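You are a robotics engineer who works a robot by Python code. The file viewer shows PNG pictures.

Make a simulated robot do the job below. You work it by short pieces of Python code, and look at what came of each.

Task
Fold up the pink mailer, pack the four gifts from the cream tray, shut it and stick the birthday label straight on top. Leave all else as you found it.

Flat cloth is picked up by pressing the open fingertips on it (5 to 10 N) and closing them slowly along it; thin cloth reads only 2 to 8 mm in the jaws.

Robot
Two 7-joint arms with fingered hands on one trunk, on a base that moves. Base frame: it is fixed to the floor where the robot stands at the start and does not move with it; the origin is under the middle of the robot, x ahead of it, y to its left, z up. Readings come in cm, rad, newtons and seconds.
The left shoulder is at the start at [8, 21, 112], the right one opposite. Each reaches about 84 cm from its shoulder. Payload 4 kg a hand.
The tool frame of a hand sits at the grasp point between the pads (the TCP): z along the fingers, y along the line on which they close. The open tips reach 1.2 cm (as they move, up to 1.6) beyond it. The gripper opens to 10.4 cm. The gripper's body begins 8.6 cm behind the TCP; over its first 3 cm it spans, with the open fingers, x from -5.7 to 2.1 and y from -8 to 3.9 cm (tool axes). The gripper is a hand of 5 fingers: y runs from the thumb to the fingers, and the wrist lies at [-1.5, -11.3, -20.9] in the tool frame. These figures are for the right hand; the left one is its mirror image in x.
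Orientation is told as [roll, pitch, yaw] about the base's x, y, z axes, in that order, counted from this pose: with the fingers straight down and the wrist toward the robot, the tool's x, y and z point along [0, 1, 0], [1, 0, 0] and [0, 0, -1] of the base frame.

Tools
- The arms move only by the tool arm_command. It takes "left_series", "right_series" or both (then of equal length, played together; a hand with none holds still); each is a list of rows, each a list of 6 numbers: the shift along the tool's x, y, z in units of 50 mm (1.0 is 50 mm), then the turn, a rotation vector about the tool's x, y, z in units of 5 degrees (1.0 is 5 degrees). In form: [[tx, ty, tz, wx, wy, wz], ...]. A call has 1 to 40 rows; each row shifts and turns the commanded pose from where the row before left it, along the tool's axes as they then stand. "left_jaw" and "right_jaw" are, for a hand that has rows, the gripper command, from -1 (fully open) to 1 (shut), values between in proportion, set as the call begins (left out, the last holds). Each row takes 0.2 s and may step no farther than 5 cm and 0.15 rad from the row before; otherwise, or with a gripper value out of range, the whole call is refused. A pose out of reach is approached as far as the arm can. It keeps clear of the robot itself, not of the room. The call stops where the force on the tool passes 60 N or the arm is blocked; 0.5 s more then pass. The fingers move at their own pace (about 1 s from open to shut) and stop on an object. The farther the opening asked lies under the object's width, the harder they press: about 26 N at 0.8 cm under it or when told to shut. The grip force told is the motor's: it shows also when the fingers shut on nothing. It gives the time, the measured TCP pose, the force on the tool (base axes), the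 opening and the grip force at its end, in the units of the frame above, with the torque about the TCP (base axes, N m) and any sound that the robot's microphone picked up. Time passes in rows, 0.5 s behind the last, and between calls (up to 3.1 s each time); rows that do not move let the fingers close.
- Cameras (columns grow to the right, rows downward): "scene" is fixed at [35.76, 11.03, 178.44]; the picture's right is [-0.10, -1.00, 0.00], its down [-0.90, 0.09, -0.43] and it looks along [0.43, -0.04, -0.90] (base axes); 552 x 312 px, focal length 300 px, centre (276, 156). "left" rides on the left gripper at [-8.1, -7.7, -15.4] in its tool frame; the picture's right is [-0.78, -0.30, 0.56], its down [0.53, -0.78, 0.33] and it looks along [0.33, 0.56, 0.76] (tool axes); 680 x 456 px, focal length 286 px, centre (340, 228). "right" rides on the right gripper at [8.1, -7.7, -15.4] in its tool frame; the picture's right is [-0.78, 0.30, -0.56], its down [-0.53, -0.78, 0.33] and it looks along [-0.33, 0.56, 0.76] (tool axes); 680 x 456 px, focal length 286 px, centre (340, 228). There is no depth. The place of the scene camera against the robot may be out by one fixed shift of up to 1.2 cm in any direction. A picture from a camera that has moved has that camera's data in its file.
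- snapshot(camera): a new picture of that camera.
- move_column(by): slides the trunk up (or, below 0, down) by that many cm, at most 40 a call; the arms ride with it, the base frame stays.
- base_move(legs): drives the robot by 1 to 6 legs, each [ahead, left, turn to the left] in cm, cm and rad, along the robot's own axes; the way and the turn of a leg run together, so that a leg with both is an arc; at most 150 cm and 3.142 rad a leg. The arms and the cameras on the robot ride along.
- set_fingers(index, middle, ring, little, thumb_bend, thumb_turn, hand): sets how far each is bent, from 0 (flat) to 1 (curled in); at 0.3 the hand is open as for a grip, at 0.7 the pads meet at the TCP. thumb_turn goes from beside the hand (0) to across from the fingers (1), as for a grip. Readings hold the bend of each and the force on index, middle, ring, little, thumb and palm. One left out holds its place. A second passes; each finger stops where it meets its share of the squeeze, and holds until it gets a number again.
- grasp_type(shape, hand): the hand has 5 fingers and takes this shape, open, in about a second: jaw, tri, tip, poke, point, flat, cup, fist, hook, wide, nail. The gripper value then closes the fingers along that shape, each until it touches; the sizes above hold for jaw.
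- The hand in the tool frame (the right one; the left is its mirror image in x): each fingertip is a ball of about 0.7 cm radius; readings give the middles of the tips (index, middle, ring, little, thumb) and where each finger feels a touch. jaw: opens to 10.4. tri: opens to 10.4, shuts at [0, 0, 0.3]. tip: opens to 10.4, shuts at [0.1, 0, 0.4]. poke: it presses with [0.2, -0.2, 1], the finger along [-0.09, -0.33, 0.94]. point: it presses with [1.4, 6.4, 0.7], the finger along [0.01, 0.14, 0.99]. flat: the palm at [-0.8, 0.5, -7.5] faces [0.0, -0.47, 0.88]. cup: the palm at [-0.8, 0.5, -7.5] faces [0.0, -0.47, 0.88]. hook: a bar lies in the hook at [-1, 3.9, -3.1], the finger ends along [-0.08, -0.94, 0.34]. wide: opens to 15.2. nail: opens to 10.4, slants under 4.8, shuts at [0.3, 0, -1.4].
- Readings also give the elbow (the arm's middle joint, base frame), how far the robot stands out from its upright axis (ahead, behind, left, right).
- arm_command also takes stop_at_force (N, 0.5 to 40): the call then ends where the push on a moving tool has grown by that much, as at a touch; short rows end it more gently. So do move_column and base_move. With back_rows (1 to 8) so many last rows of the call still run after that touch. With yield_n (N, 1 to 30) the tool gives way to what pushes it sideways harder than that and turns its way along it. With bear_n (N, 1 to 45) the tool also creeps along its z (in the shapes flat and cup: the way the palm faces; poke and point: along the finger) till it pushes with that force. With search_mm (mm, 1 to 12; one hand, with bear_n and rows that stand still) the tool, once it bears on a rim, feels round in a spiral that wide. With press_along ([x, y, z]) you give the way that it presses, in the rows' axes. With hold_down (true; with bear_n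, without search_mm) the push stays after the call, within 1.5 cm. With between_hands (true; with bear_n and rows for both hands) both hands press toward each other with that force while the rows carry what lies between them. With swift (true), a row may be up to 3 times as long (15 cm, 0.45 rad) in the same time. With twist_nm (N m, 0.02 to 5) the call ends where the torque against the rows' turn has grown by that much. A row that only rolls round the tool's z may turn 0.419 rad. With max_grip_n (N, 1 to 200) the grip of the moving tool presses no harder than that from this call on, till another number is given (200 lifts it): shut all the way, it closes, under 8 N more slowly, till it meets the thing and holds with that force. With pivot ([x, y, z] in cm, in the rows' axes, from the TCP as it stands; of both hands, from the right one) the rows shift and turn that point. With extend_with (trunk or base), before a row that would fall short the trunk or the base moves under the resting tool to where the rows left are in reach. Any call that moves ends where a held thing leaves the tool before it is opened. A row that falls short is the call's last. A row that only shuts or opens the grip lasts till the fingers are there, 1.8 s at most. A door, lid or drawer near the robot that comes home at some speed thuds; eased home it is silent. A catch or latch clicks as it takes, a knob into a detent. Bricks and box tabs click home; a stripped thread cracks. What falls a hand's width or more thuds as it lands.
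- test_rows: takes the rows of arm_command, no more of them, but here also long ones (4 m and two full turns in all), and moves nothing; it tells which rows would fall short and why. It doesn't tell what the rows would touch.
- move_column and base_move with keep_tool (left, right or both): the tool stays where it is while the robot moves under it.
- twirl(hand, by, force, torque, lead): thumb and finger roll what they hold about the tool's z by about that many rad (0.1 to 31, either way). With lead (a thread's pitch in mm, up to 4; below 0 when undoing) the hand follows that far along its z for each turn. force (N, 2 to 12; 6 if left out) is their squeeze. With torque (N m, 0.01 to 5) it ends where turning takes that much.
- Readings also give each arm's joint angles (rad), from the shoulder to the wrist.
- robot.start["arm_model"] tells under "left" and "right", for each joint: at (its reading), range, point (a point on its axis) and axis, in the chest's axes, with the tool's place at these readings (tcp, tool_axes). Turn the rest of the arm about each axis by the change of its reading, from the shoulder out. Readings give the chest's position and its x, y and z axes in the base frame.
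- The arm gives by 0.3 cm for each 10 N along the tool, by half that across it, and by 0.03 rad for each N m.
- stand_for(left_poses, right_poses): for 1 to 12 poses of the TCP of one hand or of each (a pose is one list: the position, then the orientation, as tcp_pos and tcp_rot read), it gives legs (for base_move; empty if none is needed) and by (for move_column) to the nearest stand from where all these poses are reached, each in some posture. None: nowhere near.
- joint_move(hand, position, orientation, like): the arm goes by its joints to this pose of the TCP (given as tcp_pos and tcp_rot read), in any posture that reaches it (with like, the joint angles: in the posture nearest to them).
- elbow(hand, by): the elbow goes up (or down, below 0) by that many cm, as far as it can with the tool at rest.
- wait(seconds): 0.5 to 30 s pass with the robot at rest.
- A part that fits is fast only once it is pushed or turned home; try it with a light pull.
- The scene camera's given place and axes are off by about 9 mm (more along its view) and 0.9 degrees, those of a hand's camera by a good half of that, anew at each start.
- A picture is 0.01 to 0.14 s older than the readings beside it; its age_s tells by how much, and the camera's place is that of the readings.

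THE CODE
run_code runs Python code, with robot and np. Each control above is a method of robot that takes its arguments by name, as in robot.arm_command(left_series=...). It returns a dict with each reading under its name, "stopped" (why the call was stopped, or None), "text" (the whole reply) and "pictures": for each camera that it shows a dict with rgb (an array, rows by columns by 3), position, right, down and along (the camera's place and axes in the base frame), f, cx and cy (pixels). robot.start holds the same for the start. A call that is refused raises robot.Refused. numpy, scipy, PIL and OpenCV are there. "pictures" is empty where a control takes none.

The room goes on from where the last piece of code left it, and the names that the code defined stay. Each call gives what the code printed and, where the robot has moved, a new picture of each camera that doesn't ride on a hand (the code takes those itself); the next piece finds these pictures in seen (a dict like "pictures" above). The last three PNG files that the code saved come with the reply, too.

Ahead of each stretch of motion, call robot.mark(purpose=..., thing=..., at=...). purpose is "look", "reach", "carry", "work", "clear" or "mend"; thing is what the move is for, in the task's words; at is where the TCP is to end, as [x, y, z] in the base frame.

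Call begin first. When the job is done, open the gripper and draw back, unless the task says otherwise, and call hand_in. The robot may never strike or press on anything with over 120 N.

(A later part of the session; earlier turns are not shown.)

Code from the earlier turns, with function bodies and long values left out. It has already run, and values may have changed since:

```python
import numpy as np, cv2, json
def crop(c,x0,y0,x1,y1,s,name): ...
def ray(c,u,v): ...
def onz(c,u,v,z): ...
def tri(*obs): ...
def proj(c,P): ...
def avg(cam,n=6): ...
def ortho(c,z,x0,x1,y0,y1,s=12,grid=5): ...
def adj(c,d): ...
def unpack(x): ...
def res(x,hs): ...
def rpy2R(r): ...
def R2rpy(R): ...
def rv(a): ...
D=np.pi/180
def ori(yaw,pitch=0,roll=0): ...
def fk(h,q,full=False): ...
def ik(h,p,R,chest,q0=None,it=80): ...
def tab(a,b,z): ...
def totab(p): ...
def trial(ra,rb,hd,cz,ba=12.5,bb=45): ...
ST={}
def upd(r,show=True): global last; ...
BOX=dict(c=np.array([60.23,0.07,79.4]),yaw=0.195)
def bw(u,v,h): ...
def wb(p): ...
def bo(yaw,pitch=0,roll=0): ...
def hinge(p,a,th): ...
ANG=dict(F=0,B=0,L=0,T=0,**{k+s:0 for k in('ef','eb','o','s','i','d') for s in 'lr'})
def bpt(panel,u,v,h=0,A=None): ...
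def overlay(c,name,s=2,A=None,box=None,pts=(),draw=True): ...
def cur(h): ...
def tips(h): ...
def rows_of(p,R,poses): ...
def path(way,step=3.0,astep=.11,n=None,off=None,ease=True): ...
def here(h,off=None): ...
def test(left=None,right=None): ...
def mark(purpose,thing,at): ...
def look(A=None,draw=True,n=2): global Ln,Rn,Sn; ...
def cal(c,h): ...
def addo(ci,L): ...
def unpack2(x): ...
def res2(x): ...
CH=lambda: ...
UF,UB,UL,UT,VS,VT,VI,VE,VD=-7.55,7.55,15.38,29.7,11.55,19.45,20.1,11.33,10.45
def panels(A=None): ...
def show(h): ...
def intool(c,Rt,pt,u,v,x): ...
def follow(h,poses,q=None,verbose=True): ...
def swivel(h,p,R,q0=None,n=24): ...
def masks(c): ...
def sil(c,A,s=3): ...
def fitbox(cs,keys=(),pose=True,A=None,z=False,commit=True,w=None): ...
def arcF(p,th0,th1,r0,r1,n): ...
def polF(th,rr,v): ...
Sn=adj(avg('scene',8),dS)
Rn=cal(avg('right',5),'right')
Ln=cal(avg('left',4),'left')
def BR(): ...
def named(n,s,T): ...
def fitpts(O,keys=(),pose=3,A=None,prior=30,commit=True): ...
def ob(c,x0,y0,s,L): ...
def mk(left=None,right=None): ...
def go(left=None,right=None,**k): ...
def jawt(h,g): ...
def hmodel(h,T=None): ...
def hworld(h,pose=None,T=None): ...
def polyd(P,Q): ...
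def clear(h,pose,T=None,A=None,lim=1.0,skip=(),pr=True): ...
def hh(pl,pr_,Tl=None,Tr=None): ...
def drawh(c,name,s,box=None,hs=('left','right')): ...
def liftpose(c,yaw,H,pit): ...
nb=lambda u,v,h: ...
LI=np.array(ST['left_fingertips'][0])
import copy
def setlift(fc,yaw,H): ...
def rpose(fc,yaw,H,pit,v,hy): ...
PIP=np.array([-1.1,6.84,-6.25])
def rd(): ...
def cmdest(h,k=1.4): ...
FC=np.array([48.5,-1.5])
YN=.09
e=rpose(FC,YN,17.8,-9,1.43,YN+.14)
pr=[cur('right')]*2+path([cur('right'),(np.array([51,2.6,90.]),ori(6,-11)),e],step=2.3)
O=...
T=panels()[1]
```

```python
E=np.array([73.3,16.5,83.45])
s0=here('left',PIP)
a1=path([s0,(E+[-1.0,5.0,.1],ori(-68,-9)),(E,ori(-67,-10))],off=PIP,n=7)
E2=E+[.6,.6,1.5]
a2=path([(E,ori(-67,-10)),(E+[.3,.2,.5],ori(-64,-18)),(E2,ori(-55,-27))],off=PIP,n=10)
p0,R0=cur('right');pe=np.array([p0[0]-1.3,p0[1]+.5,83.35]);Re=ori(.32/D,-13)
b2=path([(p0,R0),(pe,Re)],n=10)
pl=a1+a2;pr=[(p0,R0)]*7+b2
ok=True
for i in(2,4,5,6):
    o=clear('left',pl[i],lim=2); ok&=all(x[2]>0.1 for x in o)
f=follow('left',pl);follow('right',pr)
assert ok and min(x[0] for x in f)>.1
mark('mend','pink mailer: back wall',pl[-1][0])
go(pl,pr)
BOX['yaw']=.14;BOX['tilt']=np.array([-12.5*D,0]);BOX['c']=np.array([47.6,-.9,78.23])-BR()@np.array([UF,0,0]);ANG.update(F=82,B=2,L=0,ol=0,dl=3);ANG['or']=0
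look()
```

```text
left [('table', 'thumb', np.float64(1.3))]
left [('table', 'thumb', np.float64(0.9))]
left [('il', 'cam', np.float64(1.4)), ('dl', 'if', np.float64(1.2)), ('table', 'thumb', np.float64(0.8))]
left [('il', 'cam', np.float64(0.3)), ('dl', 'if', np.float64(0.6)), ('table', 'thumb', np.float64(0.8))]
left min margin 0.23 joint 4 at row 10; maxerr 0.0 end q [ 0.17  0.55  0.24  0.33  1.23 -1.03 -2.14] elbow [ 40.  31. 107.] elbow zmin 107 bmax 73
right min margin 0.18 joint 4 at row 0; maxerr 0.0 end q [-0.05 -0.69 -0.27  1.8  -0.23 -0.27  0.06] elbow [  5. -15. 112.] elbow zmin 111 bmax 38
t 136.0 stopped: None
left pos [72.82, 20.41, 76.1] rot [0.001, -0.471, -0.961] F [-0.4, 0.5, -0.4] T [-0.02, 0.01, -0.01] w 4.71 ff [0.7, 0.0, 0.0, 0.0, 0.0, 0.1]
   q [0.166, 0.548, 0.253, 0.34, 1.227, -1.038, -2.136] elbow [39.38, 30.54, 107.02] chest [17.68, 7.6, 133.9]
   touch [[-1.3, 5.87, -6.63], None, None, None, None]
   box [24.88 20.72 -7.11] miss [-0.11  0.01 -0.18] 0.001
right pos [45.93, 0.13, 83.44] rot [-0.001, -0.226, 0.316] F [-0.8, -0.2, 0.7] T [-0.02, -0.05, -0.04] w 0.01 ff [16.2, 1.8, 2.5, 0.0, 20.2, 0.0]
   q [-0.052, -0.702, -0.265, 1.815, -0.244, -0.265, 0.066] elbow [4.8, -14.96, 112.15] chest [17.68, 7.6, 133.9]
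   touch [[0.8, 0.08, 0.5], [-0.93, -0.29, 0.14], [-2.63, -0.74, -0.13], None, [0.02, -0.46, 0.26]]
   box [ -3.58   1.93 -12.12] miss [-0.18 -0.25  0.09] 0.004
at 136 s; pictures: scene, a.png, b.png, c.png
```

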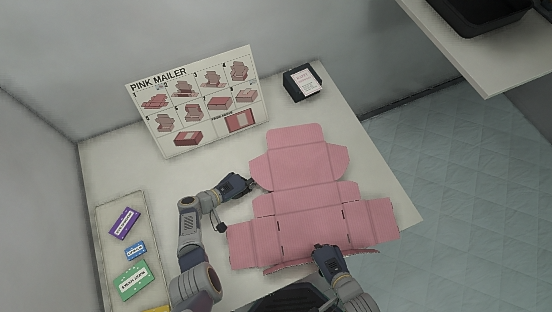

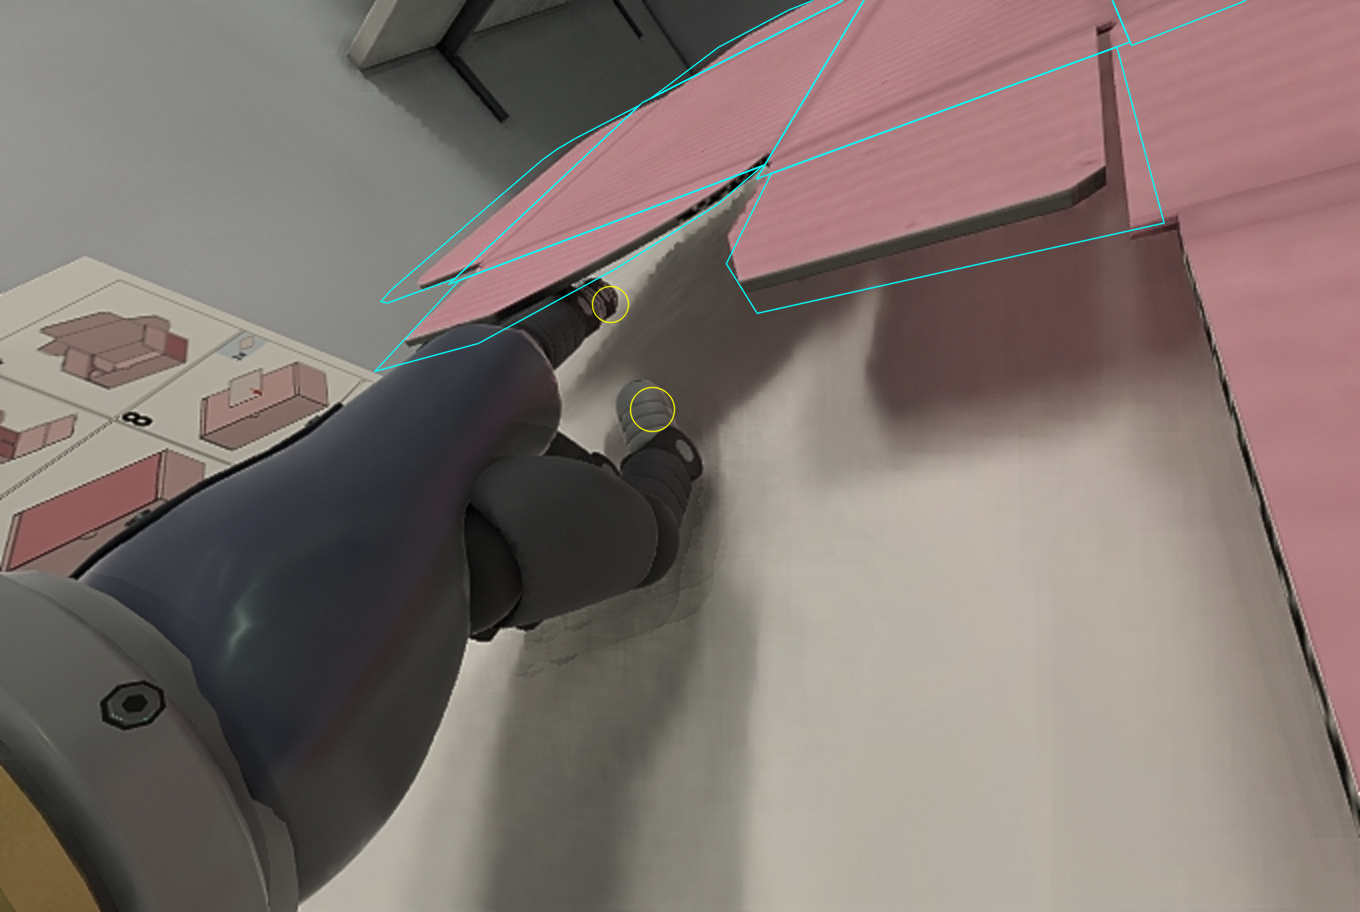

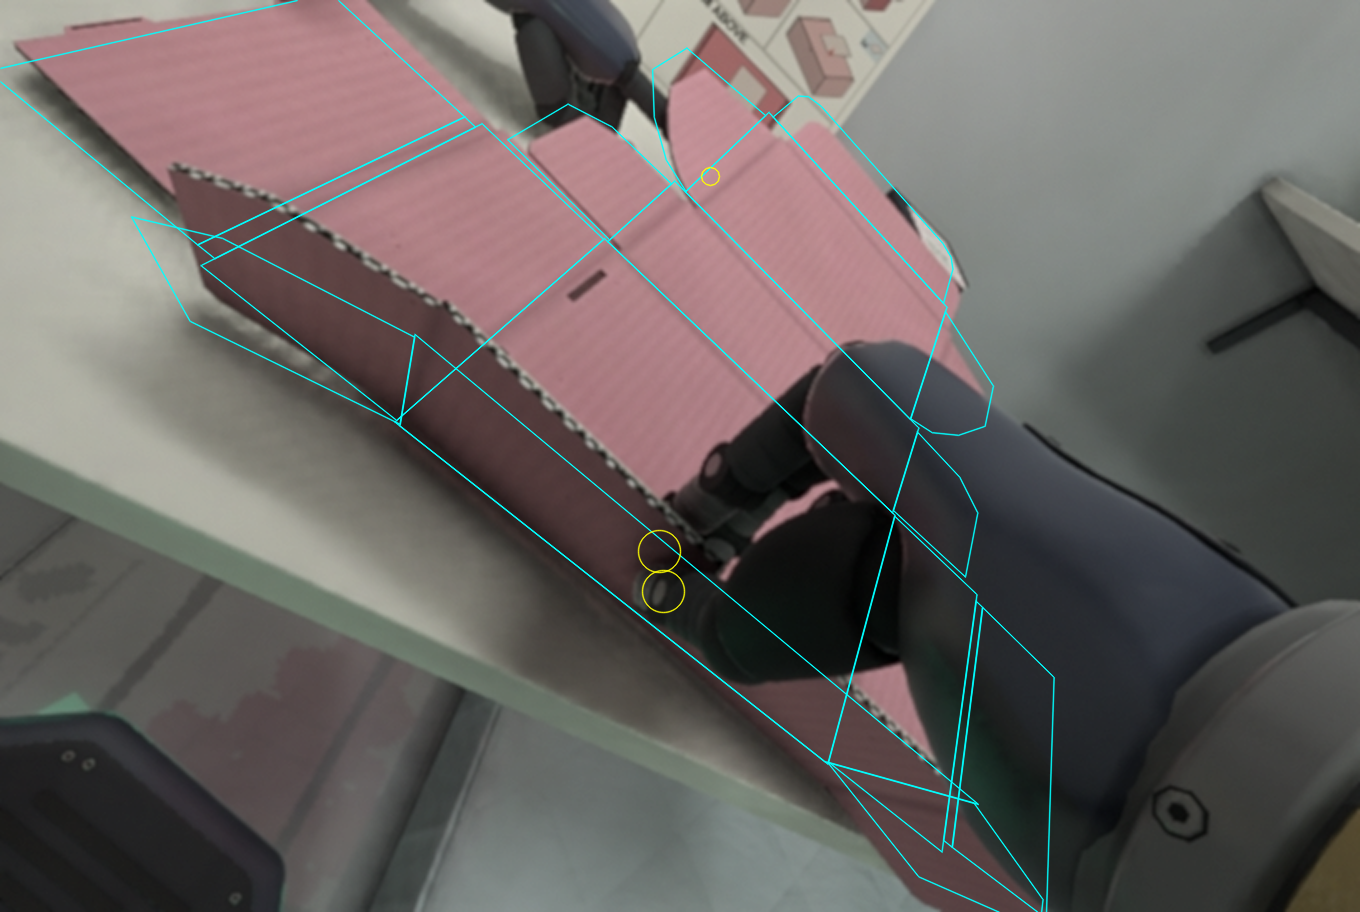

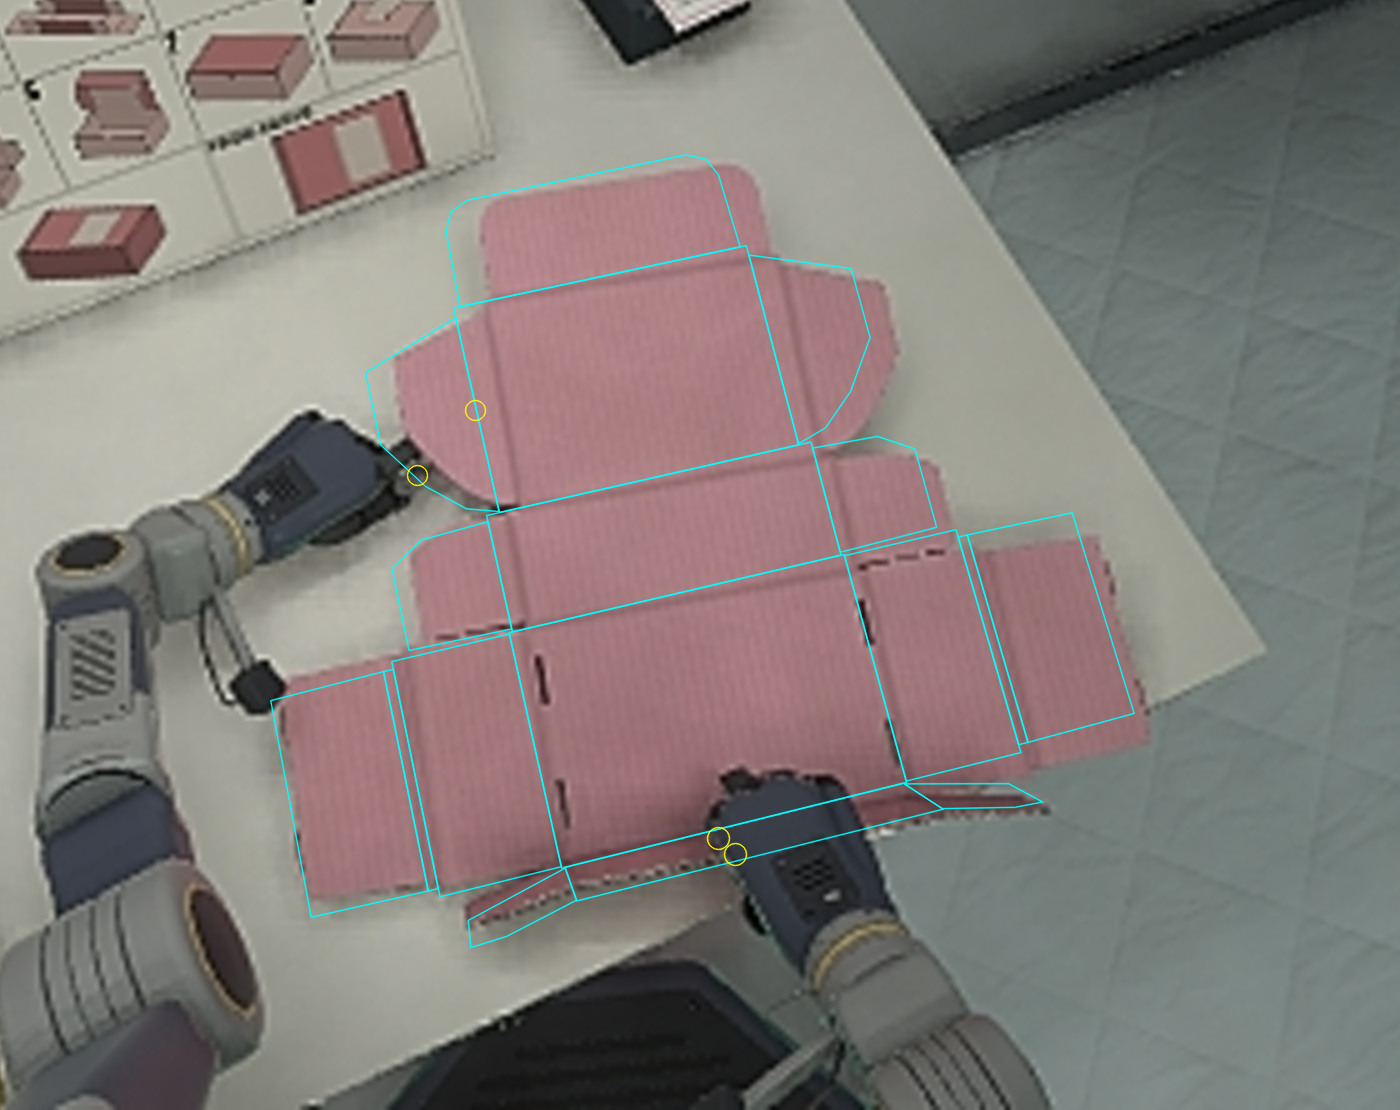

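```python
O=ob(Sn,170,90,5,[('if',1,311,899),('ib',-1,1099,537),('if',-1,1149,742),('slb',1,543,680),('slf',1,563,803),('slb',-1,867,622),('sb',1,526,625),('sb',-1,856,568),('dA',1,395,358),('dB',1,401,420),('dA',-1,884,283),('dB',-1,899,349),('tuck',1,488,301),('tuck',-1,773,257),('notch',1,516,506),('notch',-1,822,452),('be',1,412,557),('be',-1,938,467)])+ob(Ln,0,0,2,[('sb',1,1110,24),('notch',1,768,155),('be',1,745,280),('tb',1,1130,229),('dA',1,407,342),('tuck',1,478,264)])+ob(Rn,0,0,2,[('slb',1,587,285),('sb',1,621,249),('notch',1,696,209),('tuck',1,790,140),('fw',1,441,303),('be',1,583,117),('if',1,15,42),('dA',1,705,68),('fe',1,171,165)])
fitpts(O,('F','B','L','ol','or','dl','efl'),pose=6)
T=panels()[1]
for n,s in(('dB',1),('sf',1),('sf',-1),('if',1),('if',-1),('fn',1)): print(n,s,named(n,s,T).round(1),totab(named(n,s,T)).round(1))
print('tcp',wb(cur('right')[0]).round(1),'left tip',wb(tips('left')[0]).round(1))
BT=copy.deepcopy(BOX)
```

```text
rms cm 0.20 c [54.48 -0.37 80.23] yaw 0.084 tilt deg [-10.7   0.5] {'F': '84+-2', 'B': '2+-2', 'L': '2+-2', 'ol': '1+-1', 'or': '1+-2', 'dl': '4+-2', 'efl': '-11+-2'}
  worst [('dB', 1, np.float64(0.84)), ('be', 1, np.float64(0.49)), ('if', 1, np.float64(0.43)), ('tuck', 1, np.float64(0.42))]
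dB 1 [73.8 18.5 85.4] [35.1 46.6 85.4]
sf 1 [46.1 10.3 78.9] [ 6.2 47.2 78.9]
sf -1 [ 48.  -12.3  78.7] [ 1.2 25.  78.7]
if 1 [45.4 26.5 79.4] [10.5 62.8 79.4]
if -1 [ 50.1 -28.4  79.1] [-1.7  9.  79.1]
fn 1 [44.8  0.  86.1] [ 1.8 37.7 86.1]
tcp [-7.7  1.3  4.7] left tip [22.7 12.1 -2. ]
at 136 s; pictures: none, as the robot has not moved
```

```python
sf=(named('sf',1,T)+named('sf',-1,T))/2
BOX['tilt']=np.zeros(2);BOX['c']=np.r_[sf[:2]+7.55*np.array([np.cos(BOX['yaw']),np.sin(BOX['yaw'])]),78.23];ANG.update(F=79,B=22,L=6,ol=0,dl=10,efl=-13);ANG['or']=0
print(BOX,wb(cur('right')[0]))
e=(bw(-8.3,1.2,1.65),bo(4,3,-3))
pr=[cur('right')]*2+path([cur('right'),e],n=6)
clear('right',e,jawt('right',-1),lim=1.5);follow('right',pr)
mark('work','pink mailer: hold the base down',e[0])
go(None,pr,right_jaw=-1,max_grip_n=200)
upd(robot.arm_command(right_series=[[0]*6]*4,bear_n=20,hold_down=True));show('right');show('left');print(wb(tips('right')[1]),wb(tips('right')[4]))
look()
```

```text
{'c': array([54.60320651, -0.36486914, 78.23      ]), 'yaw': np.float64(0.0835262777730193), 'tilt': array([0., 0.])} [-8.60168265  1.21674247  5.21      ]
right [('base', 'mtip', np.float64(0.3)), ('table', 'mtip', np.float64(0.4))]
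right min margin 0.46 joint 2 at row 0; maxerr 0.0 end q [ 0.34 -0.59 -0.56  1.72 -0.48 -0.64  0.18] elbow [  8.  -8. 110.] elbow zmin 110 bmax 41
t 142.9 stopped: None
right pos [46.49, 0.35, 80.08] rot [-0.05, 0.039, 0.159] F [-1.4, 1.1, 4.8] T [0.04, -0.3, 0.04] w 9.49 ff [0.0, 4.8, 0.0, 0.1, 0.1, 0.0]
   q [0.34, -0.597, -0.555, 1.731, -0.471, -0.625, 0.162] elbow [7.92, -8.22, 110.06] chest [17.74, 7.78, 133.88]
   touch [None, [-0.62, 6.21, 1.06], None, None, None]
   box [-8.03  1.39  1.85] miss [0.26 0.21 0.2 ] 0.015
t 144.2 stopped: None
right pos [46.58, 0.22, 79.49] rot [-0.061, 0.015, 0.162] F [-2.6, -0.2, 17.3] T [0.06, -1.02, 0.04] w 9.4 ff [0.0, 17.2, 0.0, 0.0, 0.1, 0.0]
   q [0.349, -0.597, -0.55, 1.696, -0.497, -0.572, 0.178] elbow [7.71, -8.06, 110.09] chest [17.49, 7.7, 133.85]
   touch [None, [-0.69, 6.07, 1.16], None, None, None]
left pos [72.99, 20.51, 76.1] rot [-0.006, -0.472, -0.956] F [1.4, 1.7, -1.9] T [-0.07, 0.16, 0.16] w 4.8 ff [2.9, 0.1, 0.1, 0.0, 0.0, 0.0]
   q [0.168, 0.552, 0.253, 0.339, 1.227, -1.037, -2.129] elbow [39.42, 30.54, 107.24] chest [17.49, 7.7, 133.85]
   touch [[-2.2, 9.1, -4.57], None, None, None, None]
[-1.95696629  0.67296866  0.9244487 ] [-13.81787622   0.77437091   1.24915346]
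at 145 s; pictures: scene, a.png, b.png, c.png
```

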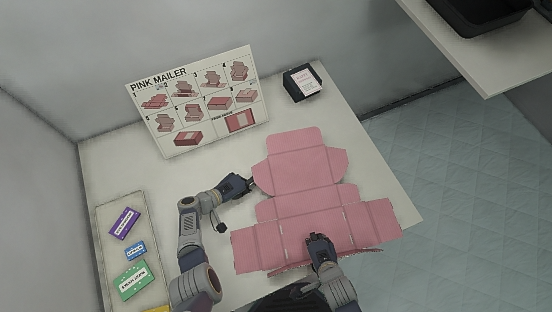

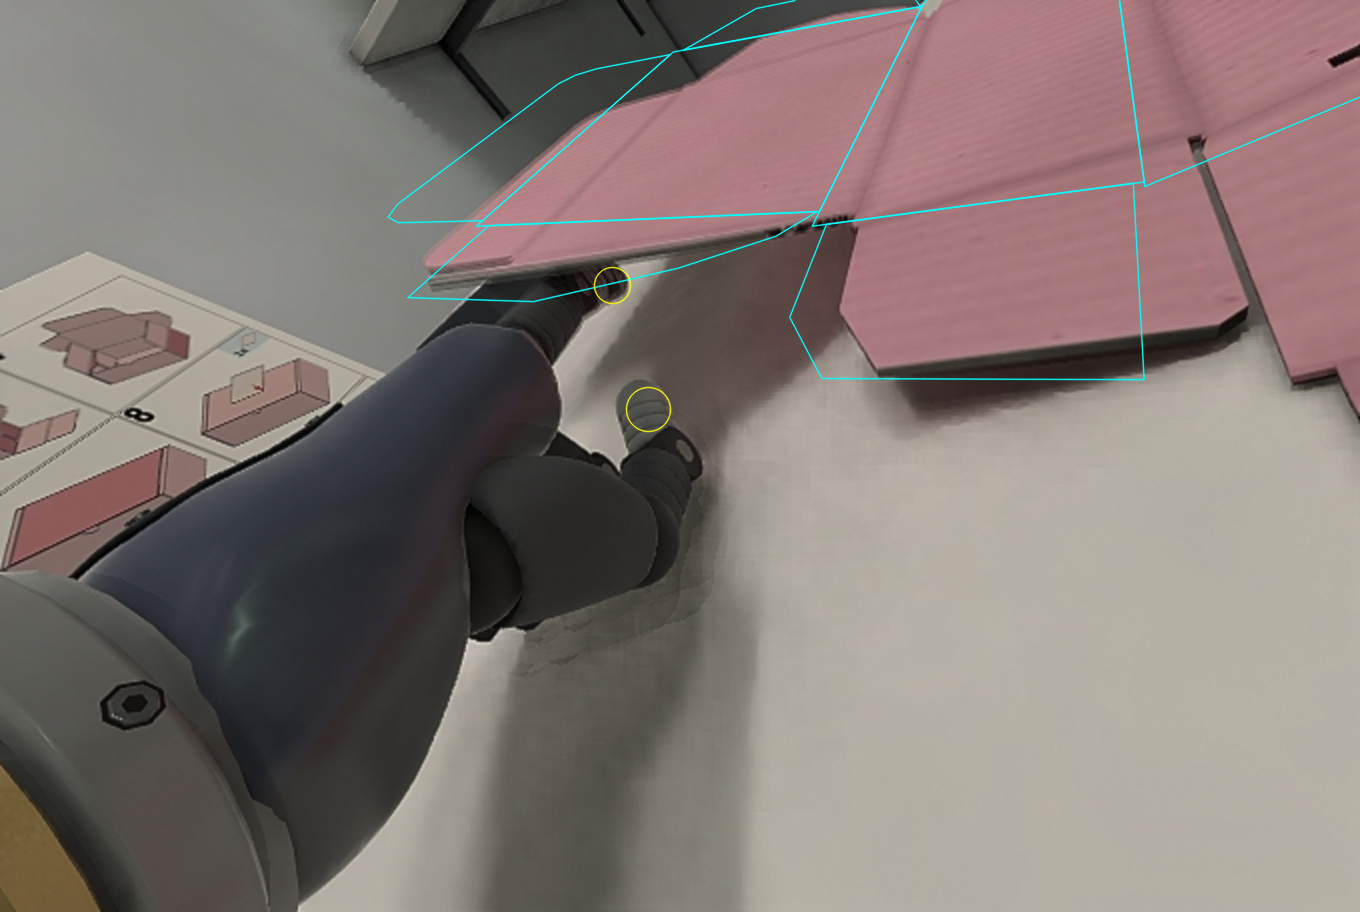

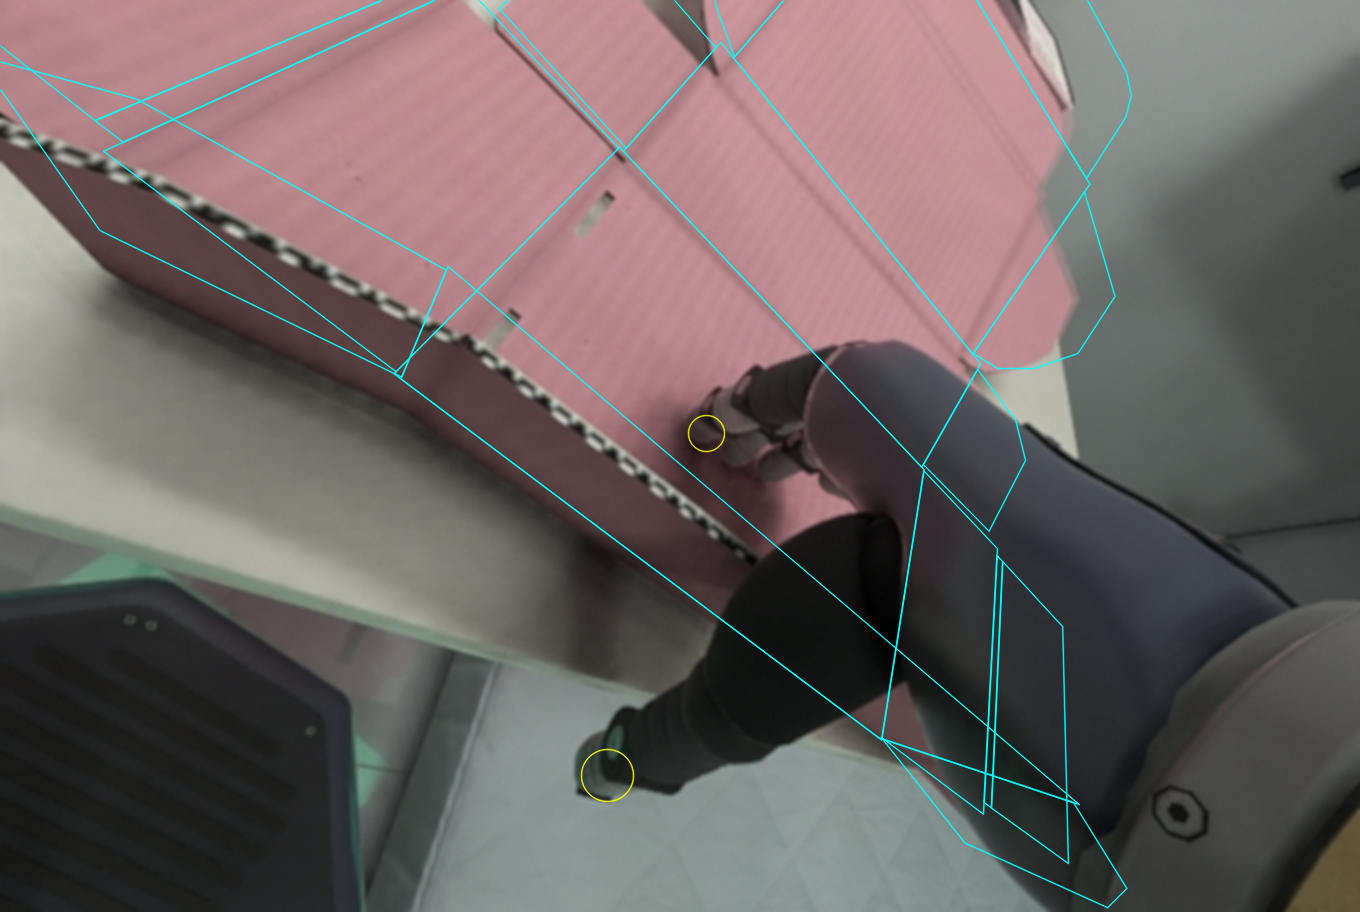

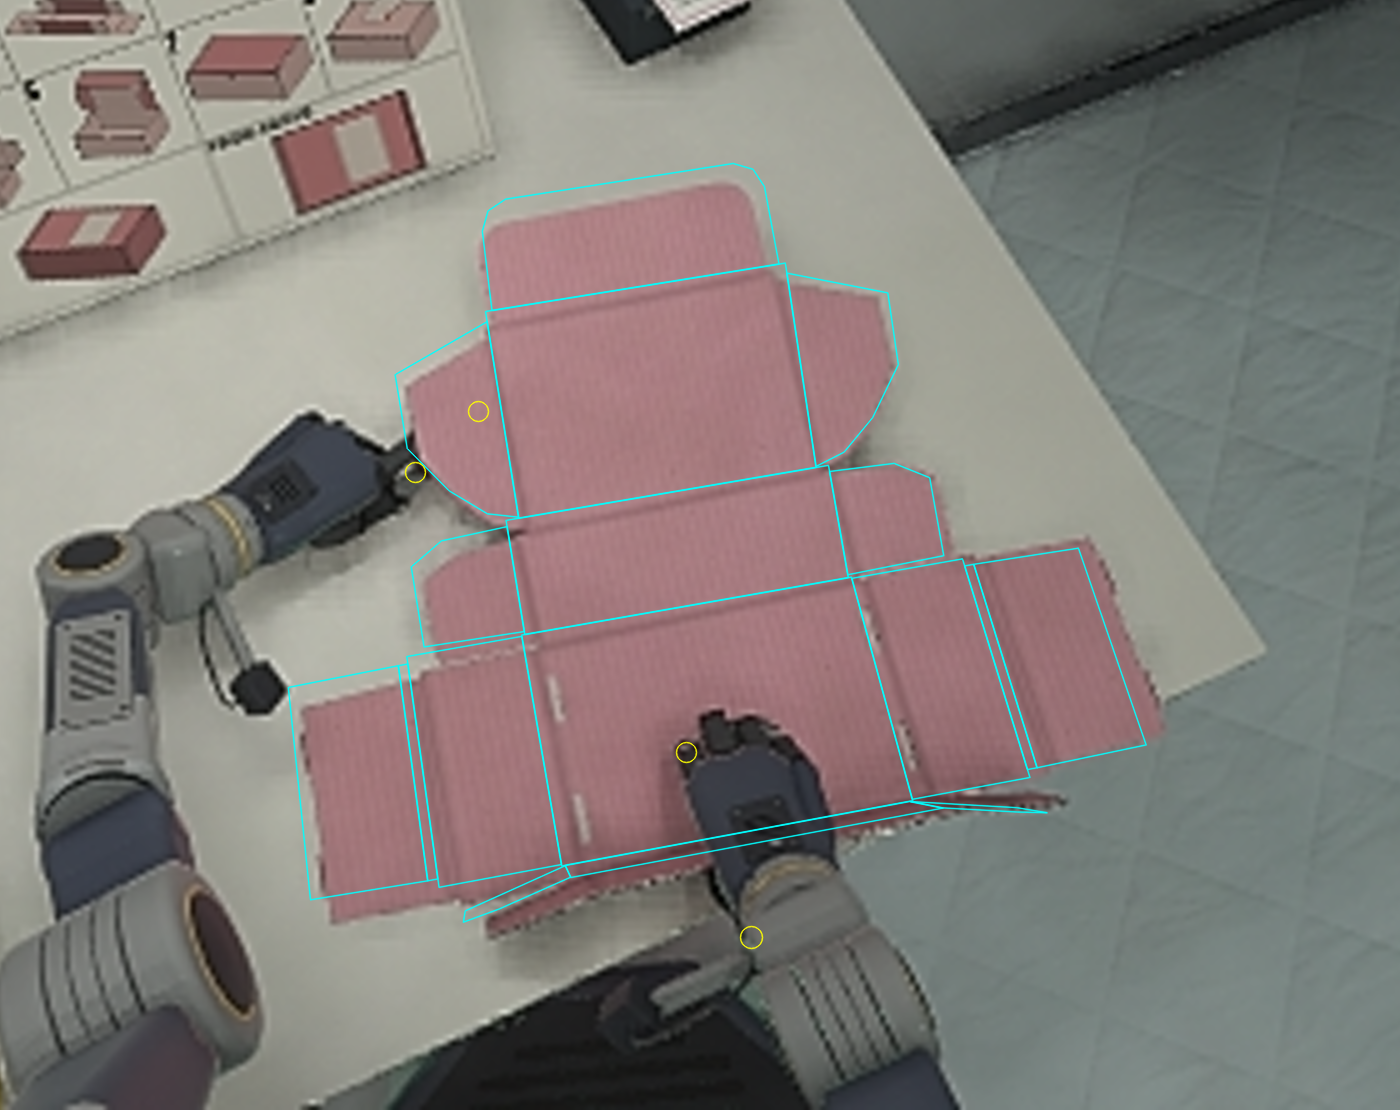

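```python
O=ob(Sn,170,90,5,[('if',1,332,922),('ib',1,303,708),('ib',-1,1088,539),('if',-1,1166,731),('slb',1,557,698),('slf',1,583,818),('slf',-1,908,746),('sb',1,537,646),('sb',-1,861,580),('dA',1,406,388),('dB',1,416,451),('dA',-1,880,297),('dB',-1,897,364),('tuck',1,488,327),('tuck',-1,769,274),('notch',1,525,531),('notch',-1,820,467),('be',1,423,577),('be',-1,933,474)])+ob(Ln,0,0,2,[('sb',1,1200,137),('notch',1,853,218),('be',1,877,367),('tb',1,1293,380),('dA',1,430,280)])+ob(Rn,0,0,2,[('slb',1,596,214),('sb',1,625,160),('notch',1,718,75),('tuck',-1,1040,192),('fw',1,467,341),('sf',1,412,410),('dA',-1,1078,297),('notch',-1,961,359)])
fitpts(O,('F','B','L','dl'),pose=3)
print('tcp',wb(cur('right')[0]).round(1),'mid',wb(tips('right')[1]).round(1),'left tip',wb(tips('left')[0]).round(1),ST['left_fingertips'][0],ST['left_bend'])
def polB(th,rr,v,o=.85): return bw(UB+rr*np.cos(th*D)+o*np.sin(th*D),v,rr*np.sin(th*D)-o*np.cos(th*D))
LT=np.array(ST['left_fingertips']);LT[0]=LI
KW=[(40,14.8,9.5,-66,-27),(55,13,8.5,-76,-25),(72,10.5,8,-88,-20),(88,8.2,8,-100,-10),(105,7,8,-106,0),(125,6.8,8,-102,8),(143,6.8,8,-95,10)]
way=[here('left',LI)]+[(polB(a,r_,v),bo(hd,pi)) for a,r_,v,hd,pi in KW]
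for k,w in zip(KW,way[1:]):
    ps=(w[0]-w[1]@LI,w[1]);print(k,end=' ');clear('left',ps,LT,A=dict(B=k[0],L=0,dl=0),lim=.8);
pl=path(way,off=LI,step=1.6,astep=.07);print(len(pl));f=follow('left',pl);print([round(x[0],2) for x in f])
for B_,L_ in((110,0),(120,0),(130,0),(143,-15),(143,-20)): print(B_,L_,end=' ');clear('right',cur('right'),A=dict(B=B_,L=L_,dl=0),skip=('base','F'),lim=1.5)
```

```text
rms cm 0.25 c [54.18 -1.3  78.23] yaw 0.122 tilt deg [0. 0.] {'F': '79+-2', 'B': '17+-1', 'L': '3+-2', 'dl': '28+-2'}
  worst [('tuck', -1, np.float64(0.79)), ('dB', 1, np.float64(0.64)), ('sf', 1, np.float64(0.57)), ('sb', 1, np.float64(0.54))]
tcp [-7.4  2.4  1.3] mid [-1.4  1.6  0.9] left tip [23.2 11.9  4.9] [-1.87, 9.8, -2.85] [0.0, 1.0, 1.0, 1.0, 1.0, 0.88]
(40, 14.8, 9.5, -66, -27) left [('L', 'if', np.float64(-0.4)), ('dl', 'if', np.float64(-0.5))]
(55, 13, 8.5, -76, -25) left [('L', 'if', np.float64(-0.4)), ('dl', 'if', np.float64(-0.8))]
(72, 10.5, 8, -88, -20) left [('L', 'if', np.float64(-0.3)), ('ebl', 'thumb', np.float64(0.7)), ('dl', 'if', np.float64(-0.9))]
(88, 8.2, 8, -100, -10) left [('B', 'itip', np.float64(0.2)), ('L', 'itip', np.float64(0.1)), ('ebl', 'ttip', np.float64(0.8)), ('dl', 'if', np.float64(0.5))]
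(105, 7, 8, -106, 0) left [('B', 'itip', np.float64(0.1)), ('L', 'itip', np.float64(0.5))]
(125, 6.8, 8, -102, 8) left [('B', 'itip', np.float64(0.1)), ('L', 'itip', np.float64(0.6))]
(143, 6.8, 8, -95, 10) left [('B', 'itip', np.float64(0.1)), ('L', 'itip', np.float64(0.6))]
27
left min margin 0.32 joint 4 at row 0; maxerr 0.0 end q [-0.01  0.16 -0.13  1.37  0.49 -1.46 -1.43] elbow [ 28.  29. 104.] elbow zmin 104 bmax 70
[np.float64(0.32), np.float64(0.4), np.float64(0.48), np.float64(0.56), np.float64(0.64), np.float64(0.71), np.float64(0.77), np.float64(0.8), np.float64(0.77), np.float64(0.72), np.float64(0.68), np.float64(0.64), np.float64(0.6), np.float64(0.57), np.float64(0.55), np.float64(0.53), np.float64(0.51), np.float64(0.5), np.float64(0.49), np.float64(0.48), np.float64(0.48), np.float64(0.48), np.float64(0.48), np.float64(0.49), np.float64(0.51), np.float64(0.53), np.float64(0.55)]
110 0 right [('table', 'itip', np.float64(0.3))]
120 0 right [('table', 'itip', np.float64(0.3))]
130 0 right [('table', 'itip', np.float64(0.3))]
143 -15 right [('L', 'palm', np.float64(0.5)), ('T', 'wrist', np.float64(0.7)), ('table', 'itip', np.float64(0.3))]
143 -20 right [('L', 'mf', np.float64(1.1)), ('table', 'itip', np.float64(0.3))]
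at 145 s; pictures: none, as the robot has not moved
```

```python
KW=[(25,15.6,9.3,-62,-28),(40,14.6,8,-68,-28),(55,13,7.5,-78,-25),(72,10.5,7.5,-90,-20),(90,8.2,7.8,-102,-10)]
way=[here('left',LI)]+[(polB(a,r_,v),bo(hd,pi)) for a,r_,v,hd,pi in KW]
pl=path(way,off=LI,step=1.7,astep=.075);print(len(pl));follow('left',pl)
mark('work','pink mailer: back wall',pl[-1][0])
go(pl,None);show('right');print(ST['left_fingertips'][0],wb(tips('left')[0]),wb(tips('right')[1]))
ANG.update(B=84,L=2,dl=5)
look()
```

```text
18
left min margin 0.29 joint 4 at row 0; maxerr 0.0 end q [ 0.07  0.46 -0.02  0.87  0.82 -1.51 -1.84] elbow [ 37.  30. 106.] elbow zmin 105 bmax 69
t 149.2 stopped: None
left pos [63.33, 16.4, 82.46] rot [-0.001, -0.171, -1.648] F [2.8, 0.5, -1.0] T [0.02, 0.09, 0.22] w 4.75 ff [2.5, 0.0, 0.1, 0.1, 0.1, 0.0]
   q [0.065, 0.433, -0.007, 0.916, 0.812, -1.518, -1.824] elbow [36.41, 29.34, 105.72] chest [17.52, 7.67, 133.79]
   touch [[-2.25, 10.23, -2.57], None, None, None, None]
   box [11.23 16.45  4.23] miss [-0.17 -0.07  0.16] 0.011
right pos [46.99, 0.16, 79.45] rot [-0.062, 0.005, 0.16] F [-1.9, 0.7, 19.1] T [0.04, -1.23, 0.03] w 9.48 ff [0.1, 18.8, 0.0, 0.0, 0.0, 0.0]
   q [0.351, -0.599, -0.546, 1.693, -0.504, -0.553, 0.183] elbow [7.71, -8.06, 110.09] chest [17.52, 7.67, 133.79]
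   touch [None, [-0.75, 6.22, 1.0], None, None, None]
[-1.77, 9.67, -2.61] [7.70245341 7.89768583 8.44919939] [-1.11030114  1.32995864  0.88541681]
at 150 s; pictures: scene, a.png, b.png, c.png
```

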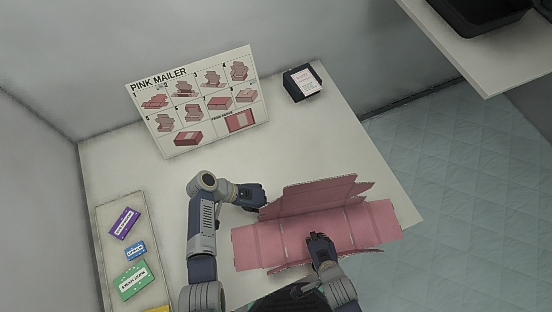

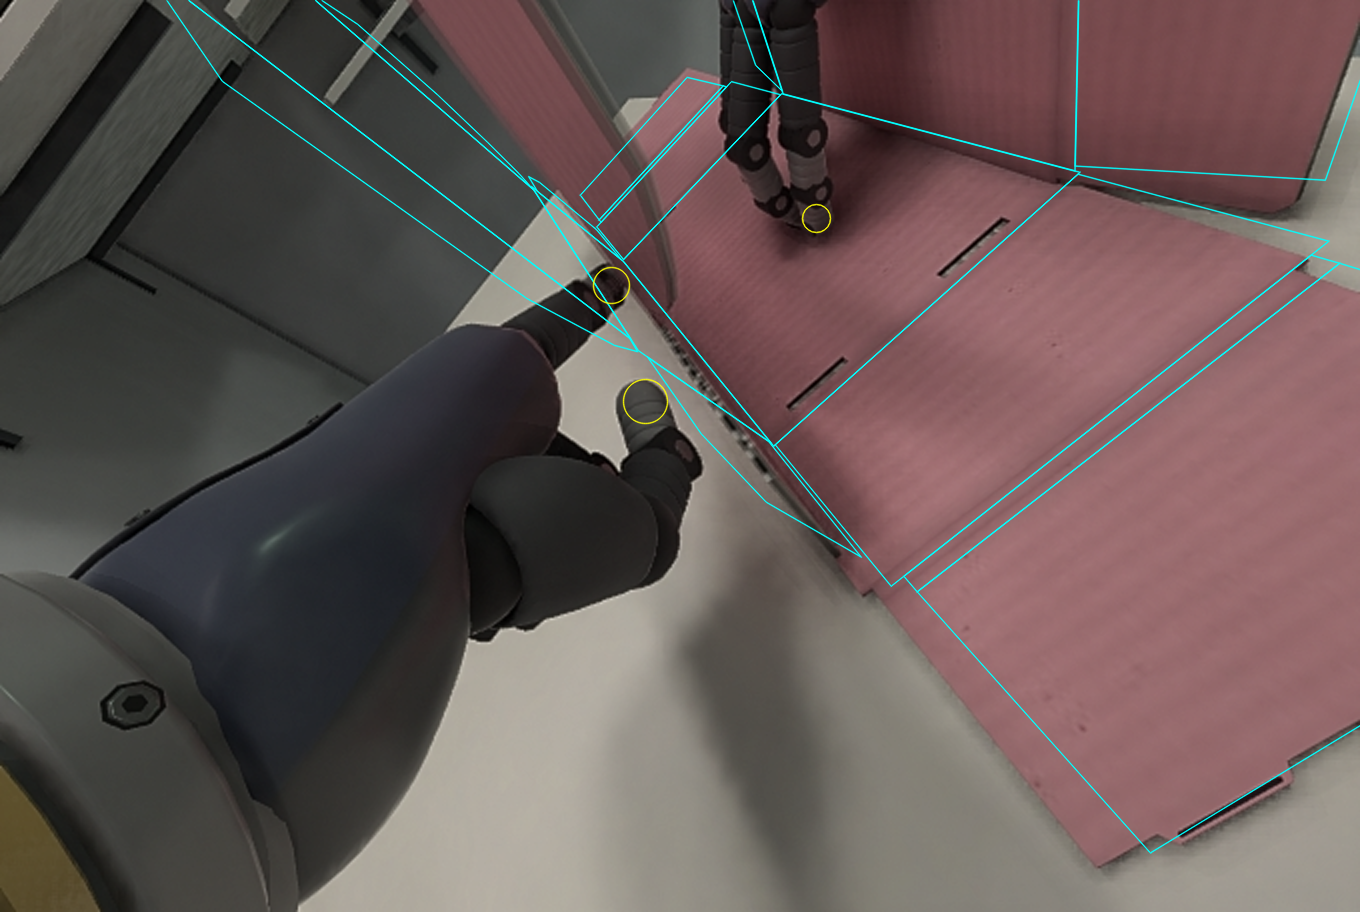

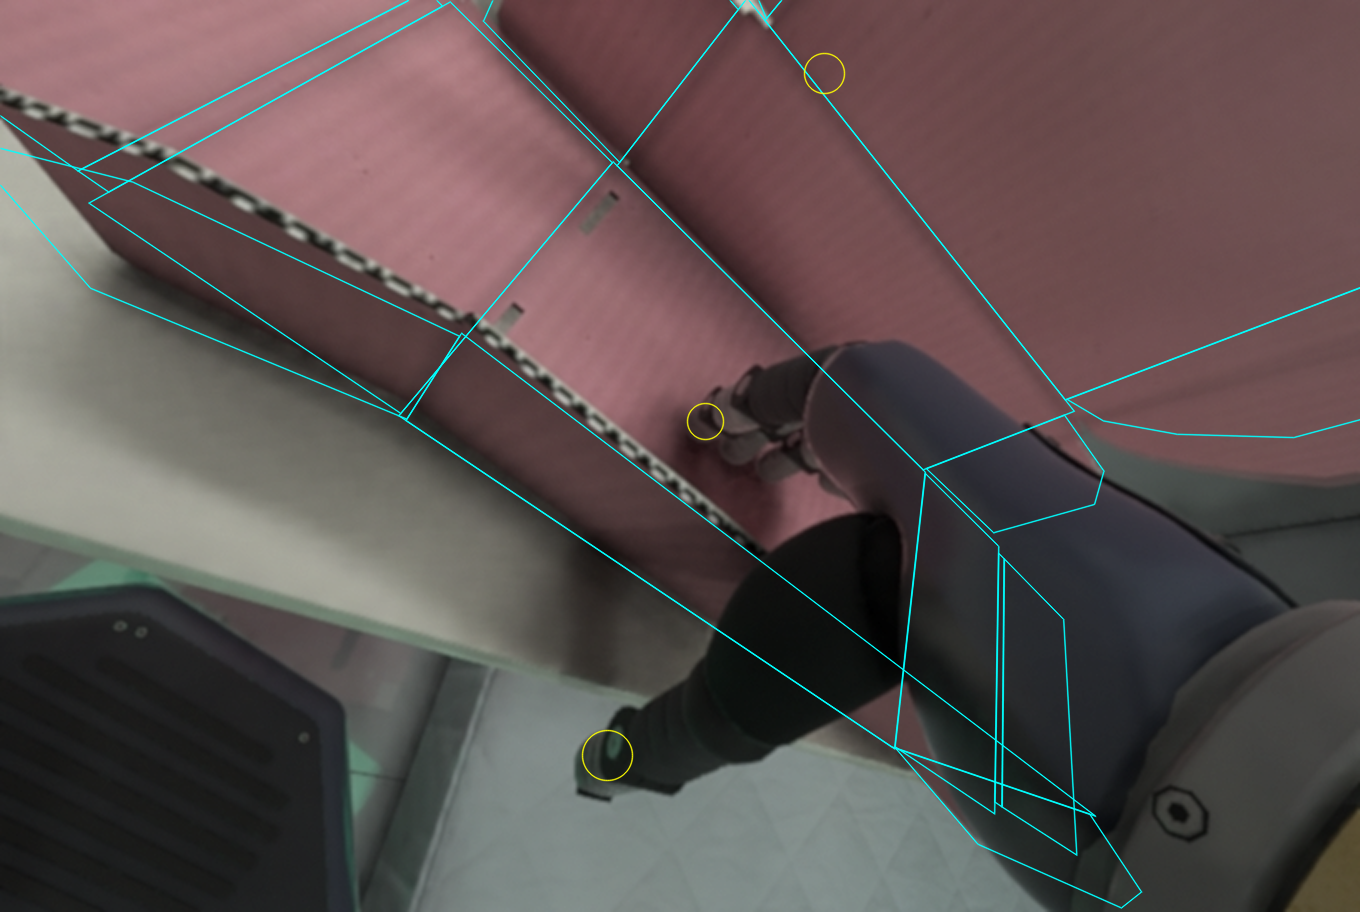

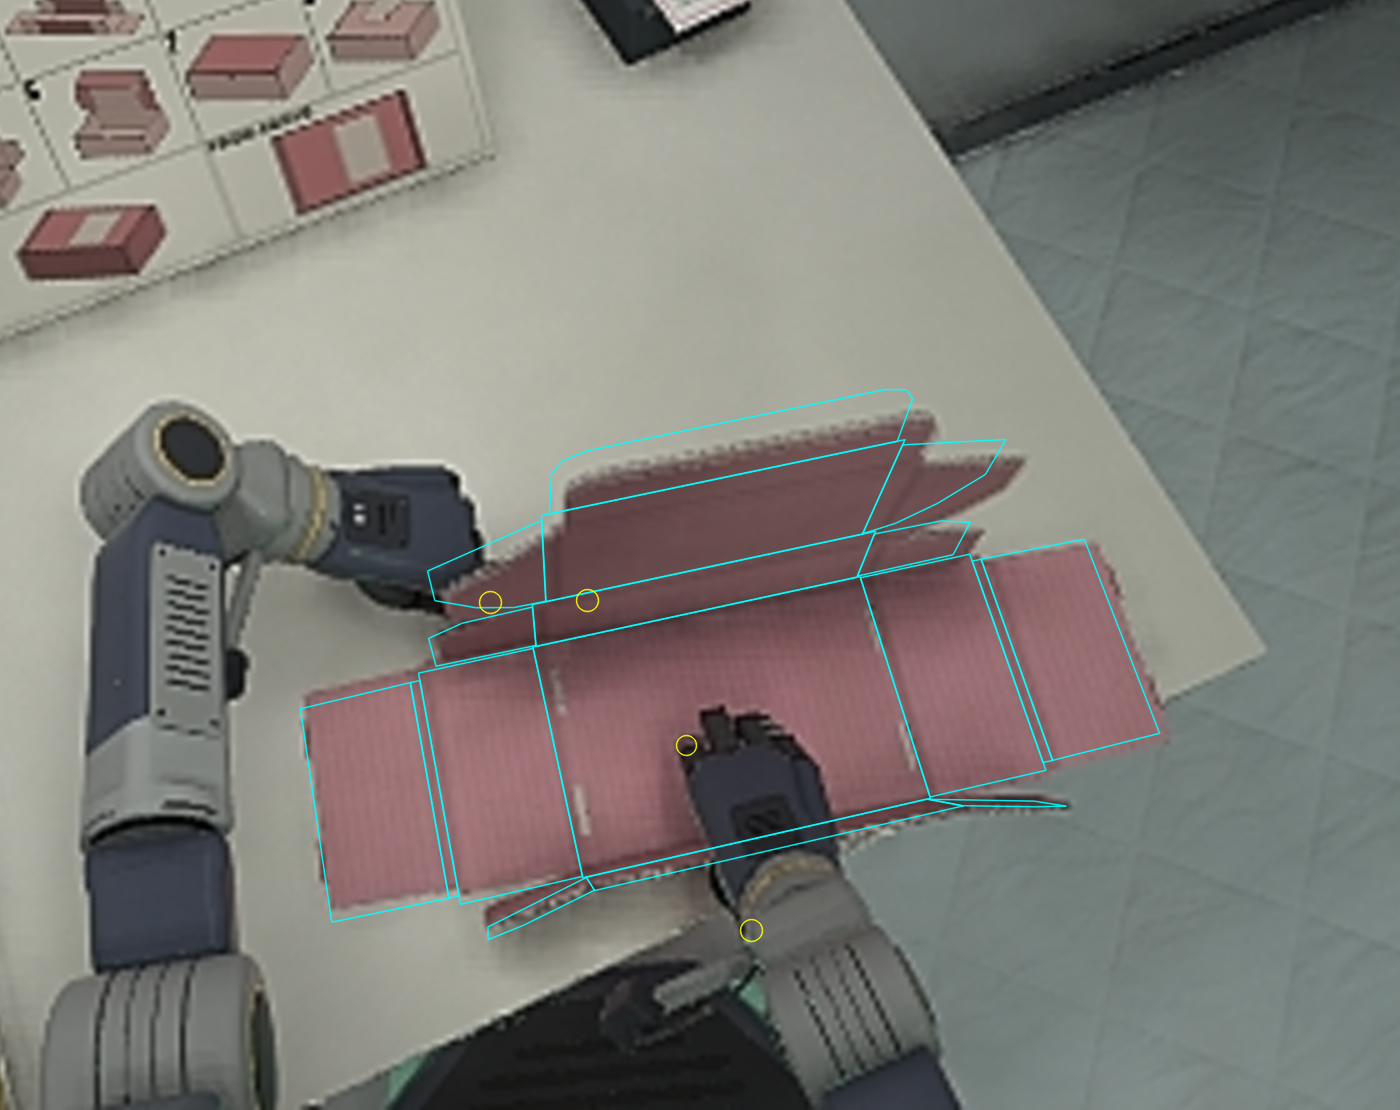

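```python
O=ob(Sn,170,90,5,[('if',1,329,912),('ib',1,304,696),('ib',-1,1092,540),('if',-1,1167,735),('slb',1,560,693),('slf',1,582,810),('slf',-1,908,746),('dA',-1,1026,458),('tuck',-1,922,461),('be',-1,985,530),('fe',1,485,912)])+ob(Ln,0,0,2,[('slb',1,818,384),('slf',1,973,248),('sf',1,1060,182),('ib',1,1098,865),('tb',1,861,593),('ib',-1,557,192),('if',-1,688,69)])+ob(Rn,0,0,2,[('slb',1,599,213),('sb',1,626,162),('notch',1,769,24),('fw',1,471,318),('sf',1,420,404)])
fitpts(O,('F','B','L'),pose=3)
LI2=np.array(ST['left_fingertips'][0]);print(wb(tips('left')[0]))
KW=[(105,7.2,7.8,-106,0),(125,6.9,7.8,-102,8),(141,6.8,7.8,-97,10)]
way=[here('left',LI2)]+[(polB(a,r_,v),bo(hd,pi)) for a,r_,v,hd,pi in KW]
pl=path(way,off=LI2,step=.9,astep=.06);print(len(pl));follow('left',pl)
mark('work','pink mailer: back wall',pl[-1][0])
go(pl,None,stop_at_force=13);show('right');print(ST['left_fingertips'][0],wb(tips('left')[0]),wb(tips('right')[1]))
t=wb(tips('left')[0]);rr=np.hypot(t[0]-UB,t[2]);ANG.update(B=np.degrees(np.arctan2(t[2],t[0]-UB)+np.arcsin(.85/rr)),L=-12);print(ANG['B'],rr)
look()
```

```text
rms cm 0.44 c [54.52 -1.5  78.23] yaw 0.101 tilt deg [0. 0.] {'F': '79+-2', 'B': '89+-2', 'L': '-0+-3'}
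  worst [('ib', -1, np.float64(2.51)), ('fe', 1, np.float64(0.97)), ('if', -1, np.float64(0.63)), ('be', -1, np.float64(0.43))]
[7.22457151 8.29220542 8.44919939]
11
left min margin 0.49 joint 6 at row 4; maxerr 0.0 end q [-0.03  0.24 -0.13  1.29  0.5  -1.47 -1.47] elbow [ 30.  29. 104.] elbow zmin 104 bmax 69
t 153.6 stopped: None
left pos [58.38, 16.63, 82.2] rot [0.005, 0.171, -1.596] F [0.8, 0.4, 1.6] T [-0.2, 0.02, 0.1] w 4.74 ff [1.9, 0.1, 0.1, 0.0, 0.0, 0.0]
   q [-0.024, 0.222, -0.129, 1.309, 0.503, -1.473, -1.48] elbow [29.84, 28.97, 104.05] chest [17.41, 7.65, 133.87]
   touch [[-0.6, 9.64, -1.93], None, None, None, None]
   box [ 5.67 17.65  3.97] miss [-0.11  0.15 -0.08] 0.008
right pos [46.95, 0.16, 79.44] rot [-0.061, 0.003, 0.157] F [-0.5, 0.0, 19.2] T [0.04, -1.17, -0.01] w 9.52 ff [0.0, 19.3, 0.0, 0.0, 0.1, 0.0]
   q [0.351, -0.599, -0.545, 1.689, -0.506, -0.548, 0.185] elbow [7.71, -8.06, 110.09] chest [17.41, 7.65, 133.87]
   touch [None, [-0.65, 6.16, 1.13], None, None, None]
[-0.18, 9.5, -2.35] [4.25382392 7.98861102 4.66821508] [-1.25744116  1.61894078  0.95070533]
133.77947411625397 5.714631116527867
at 154 s; pictures: scene, a.png, b.png, c.png
```

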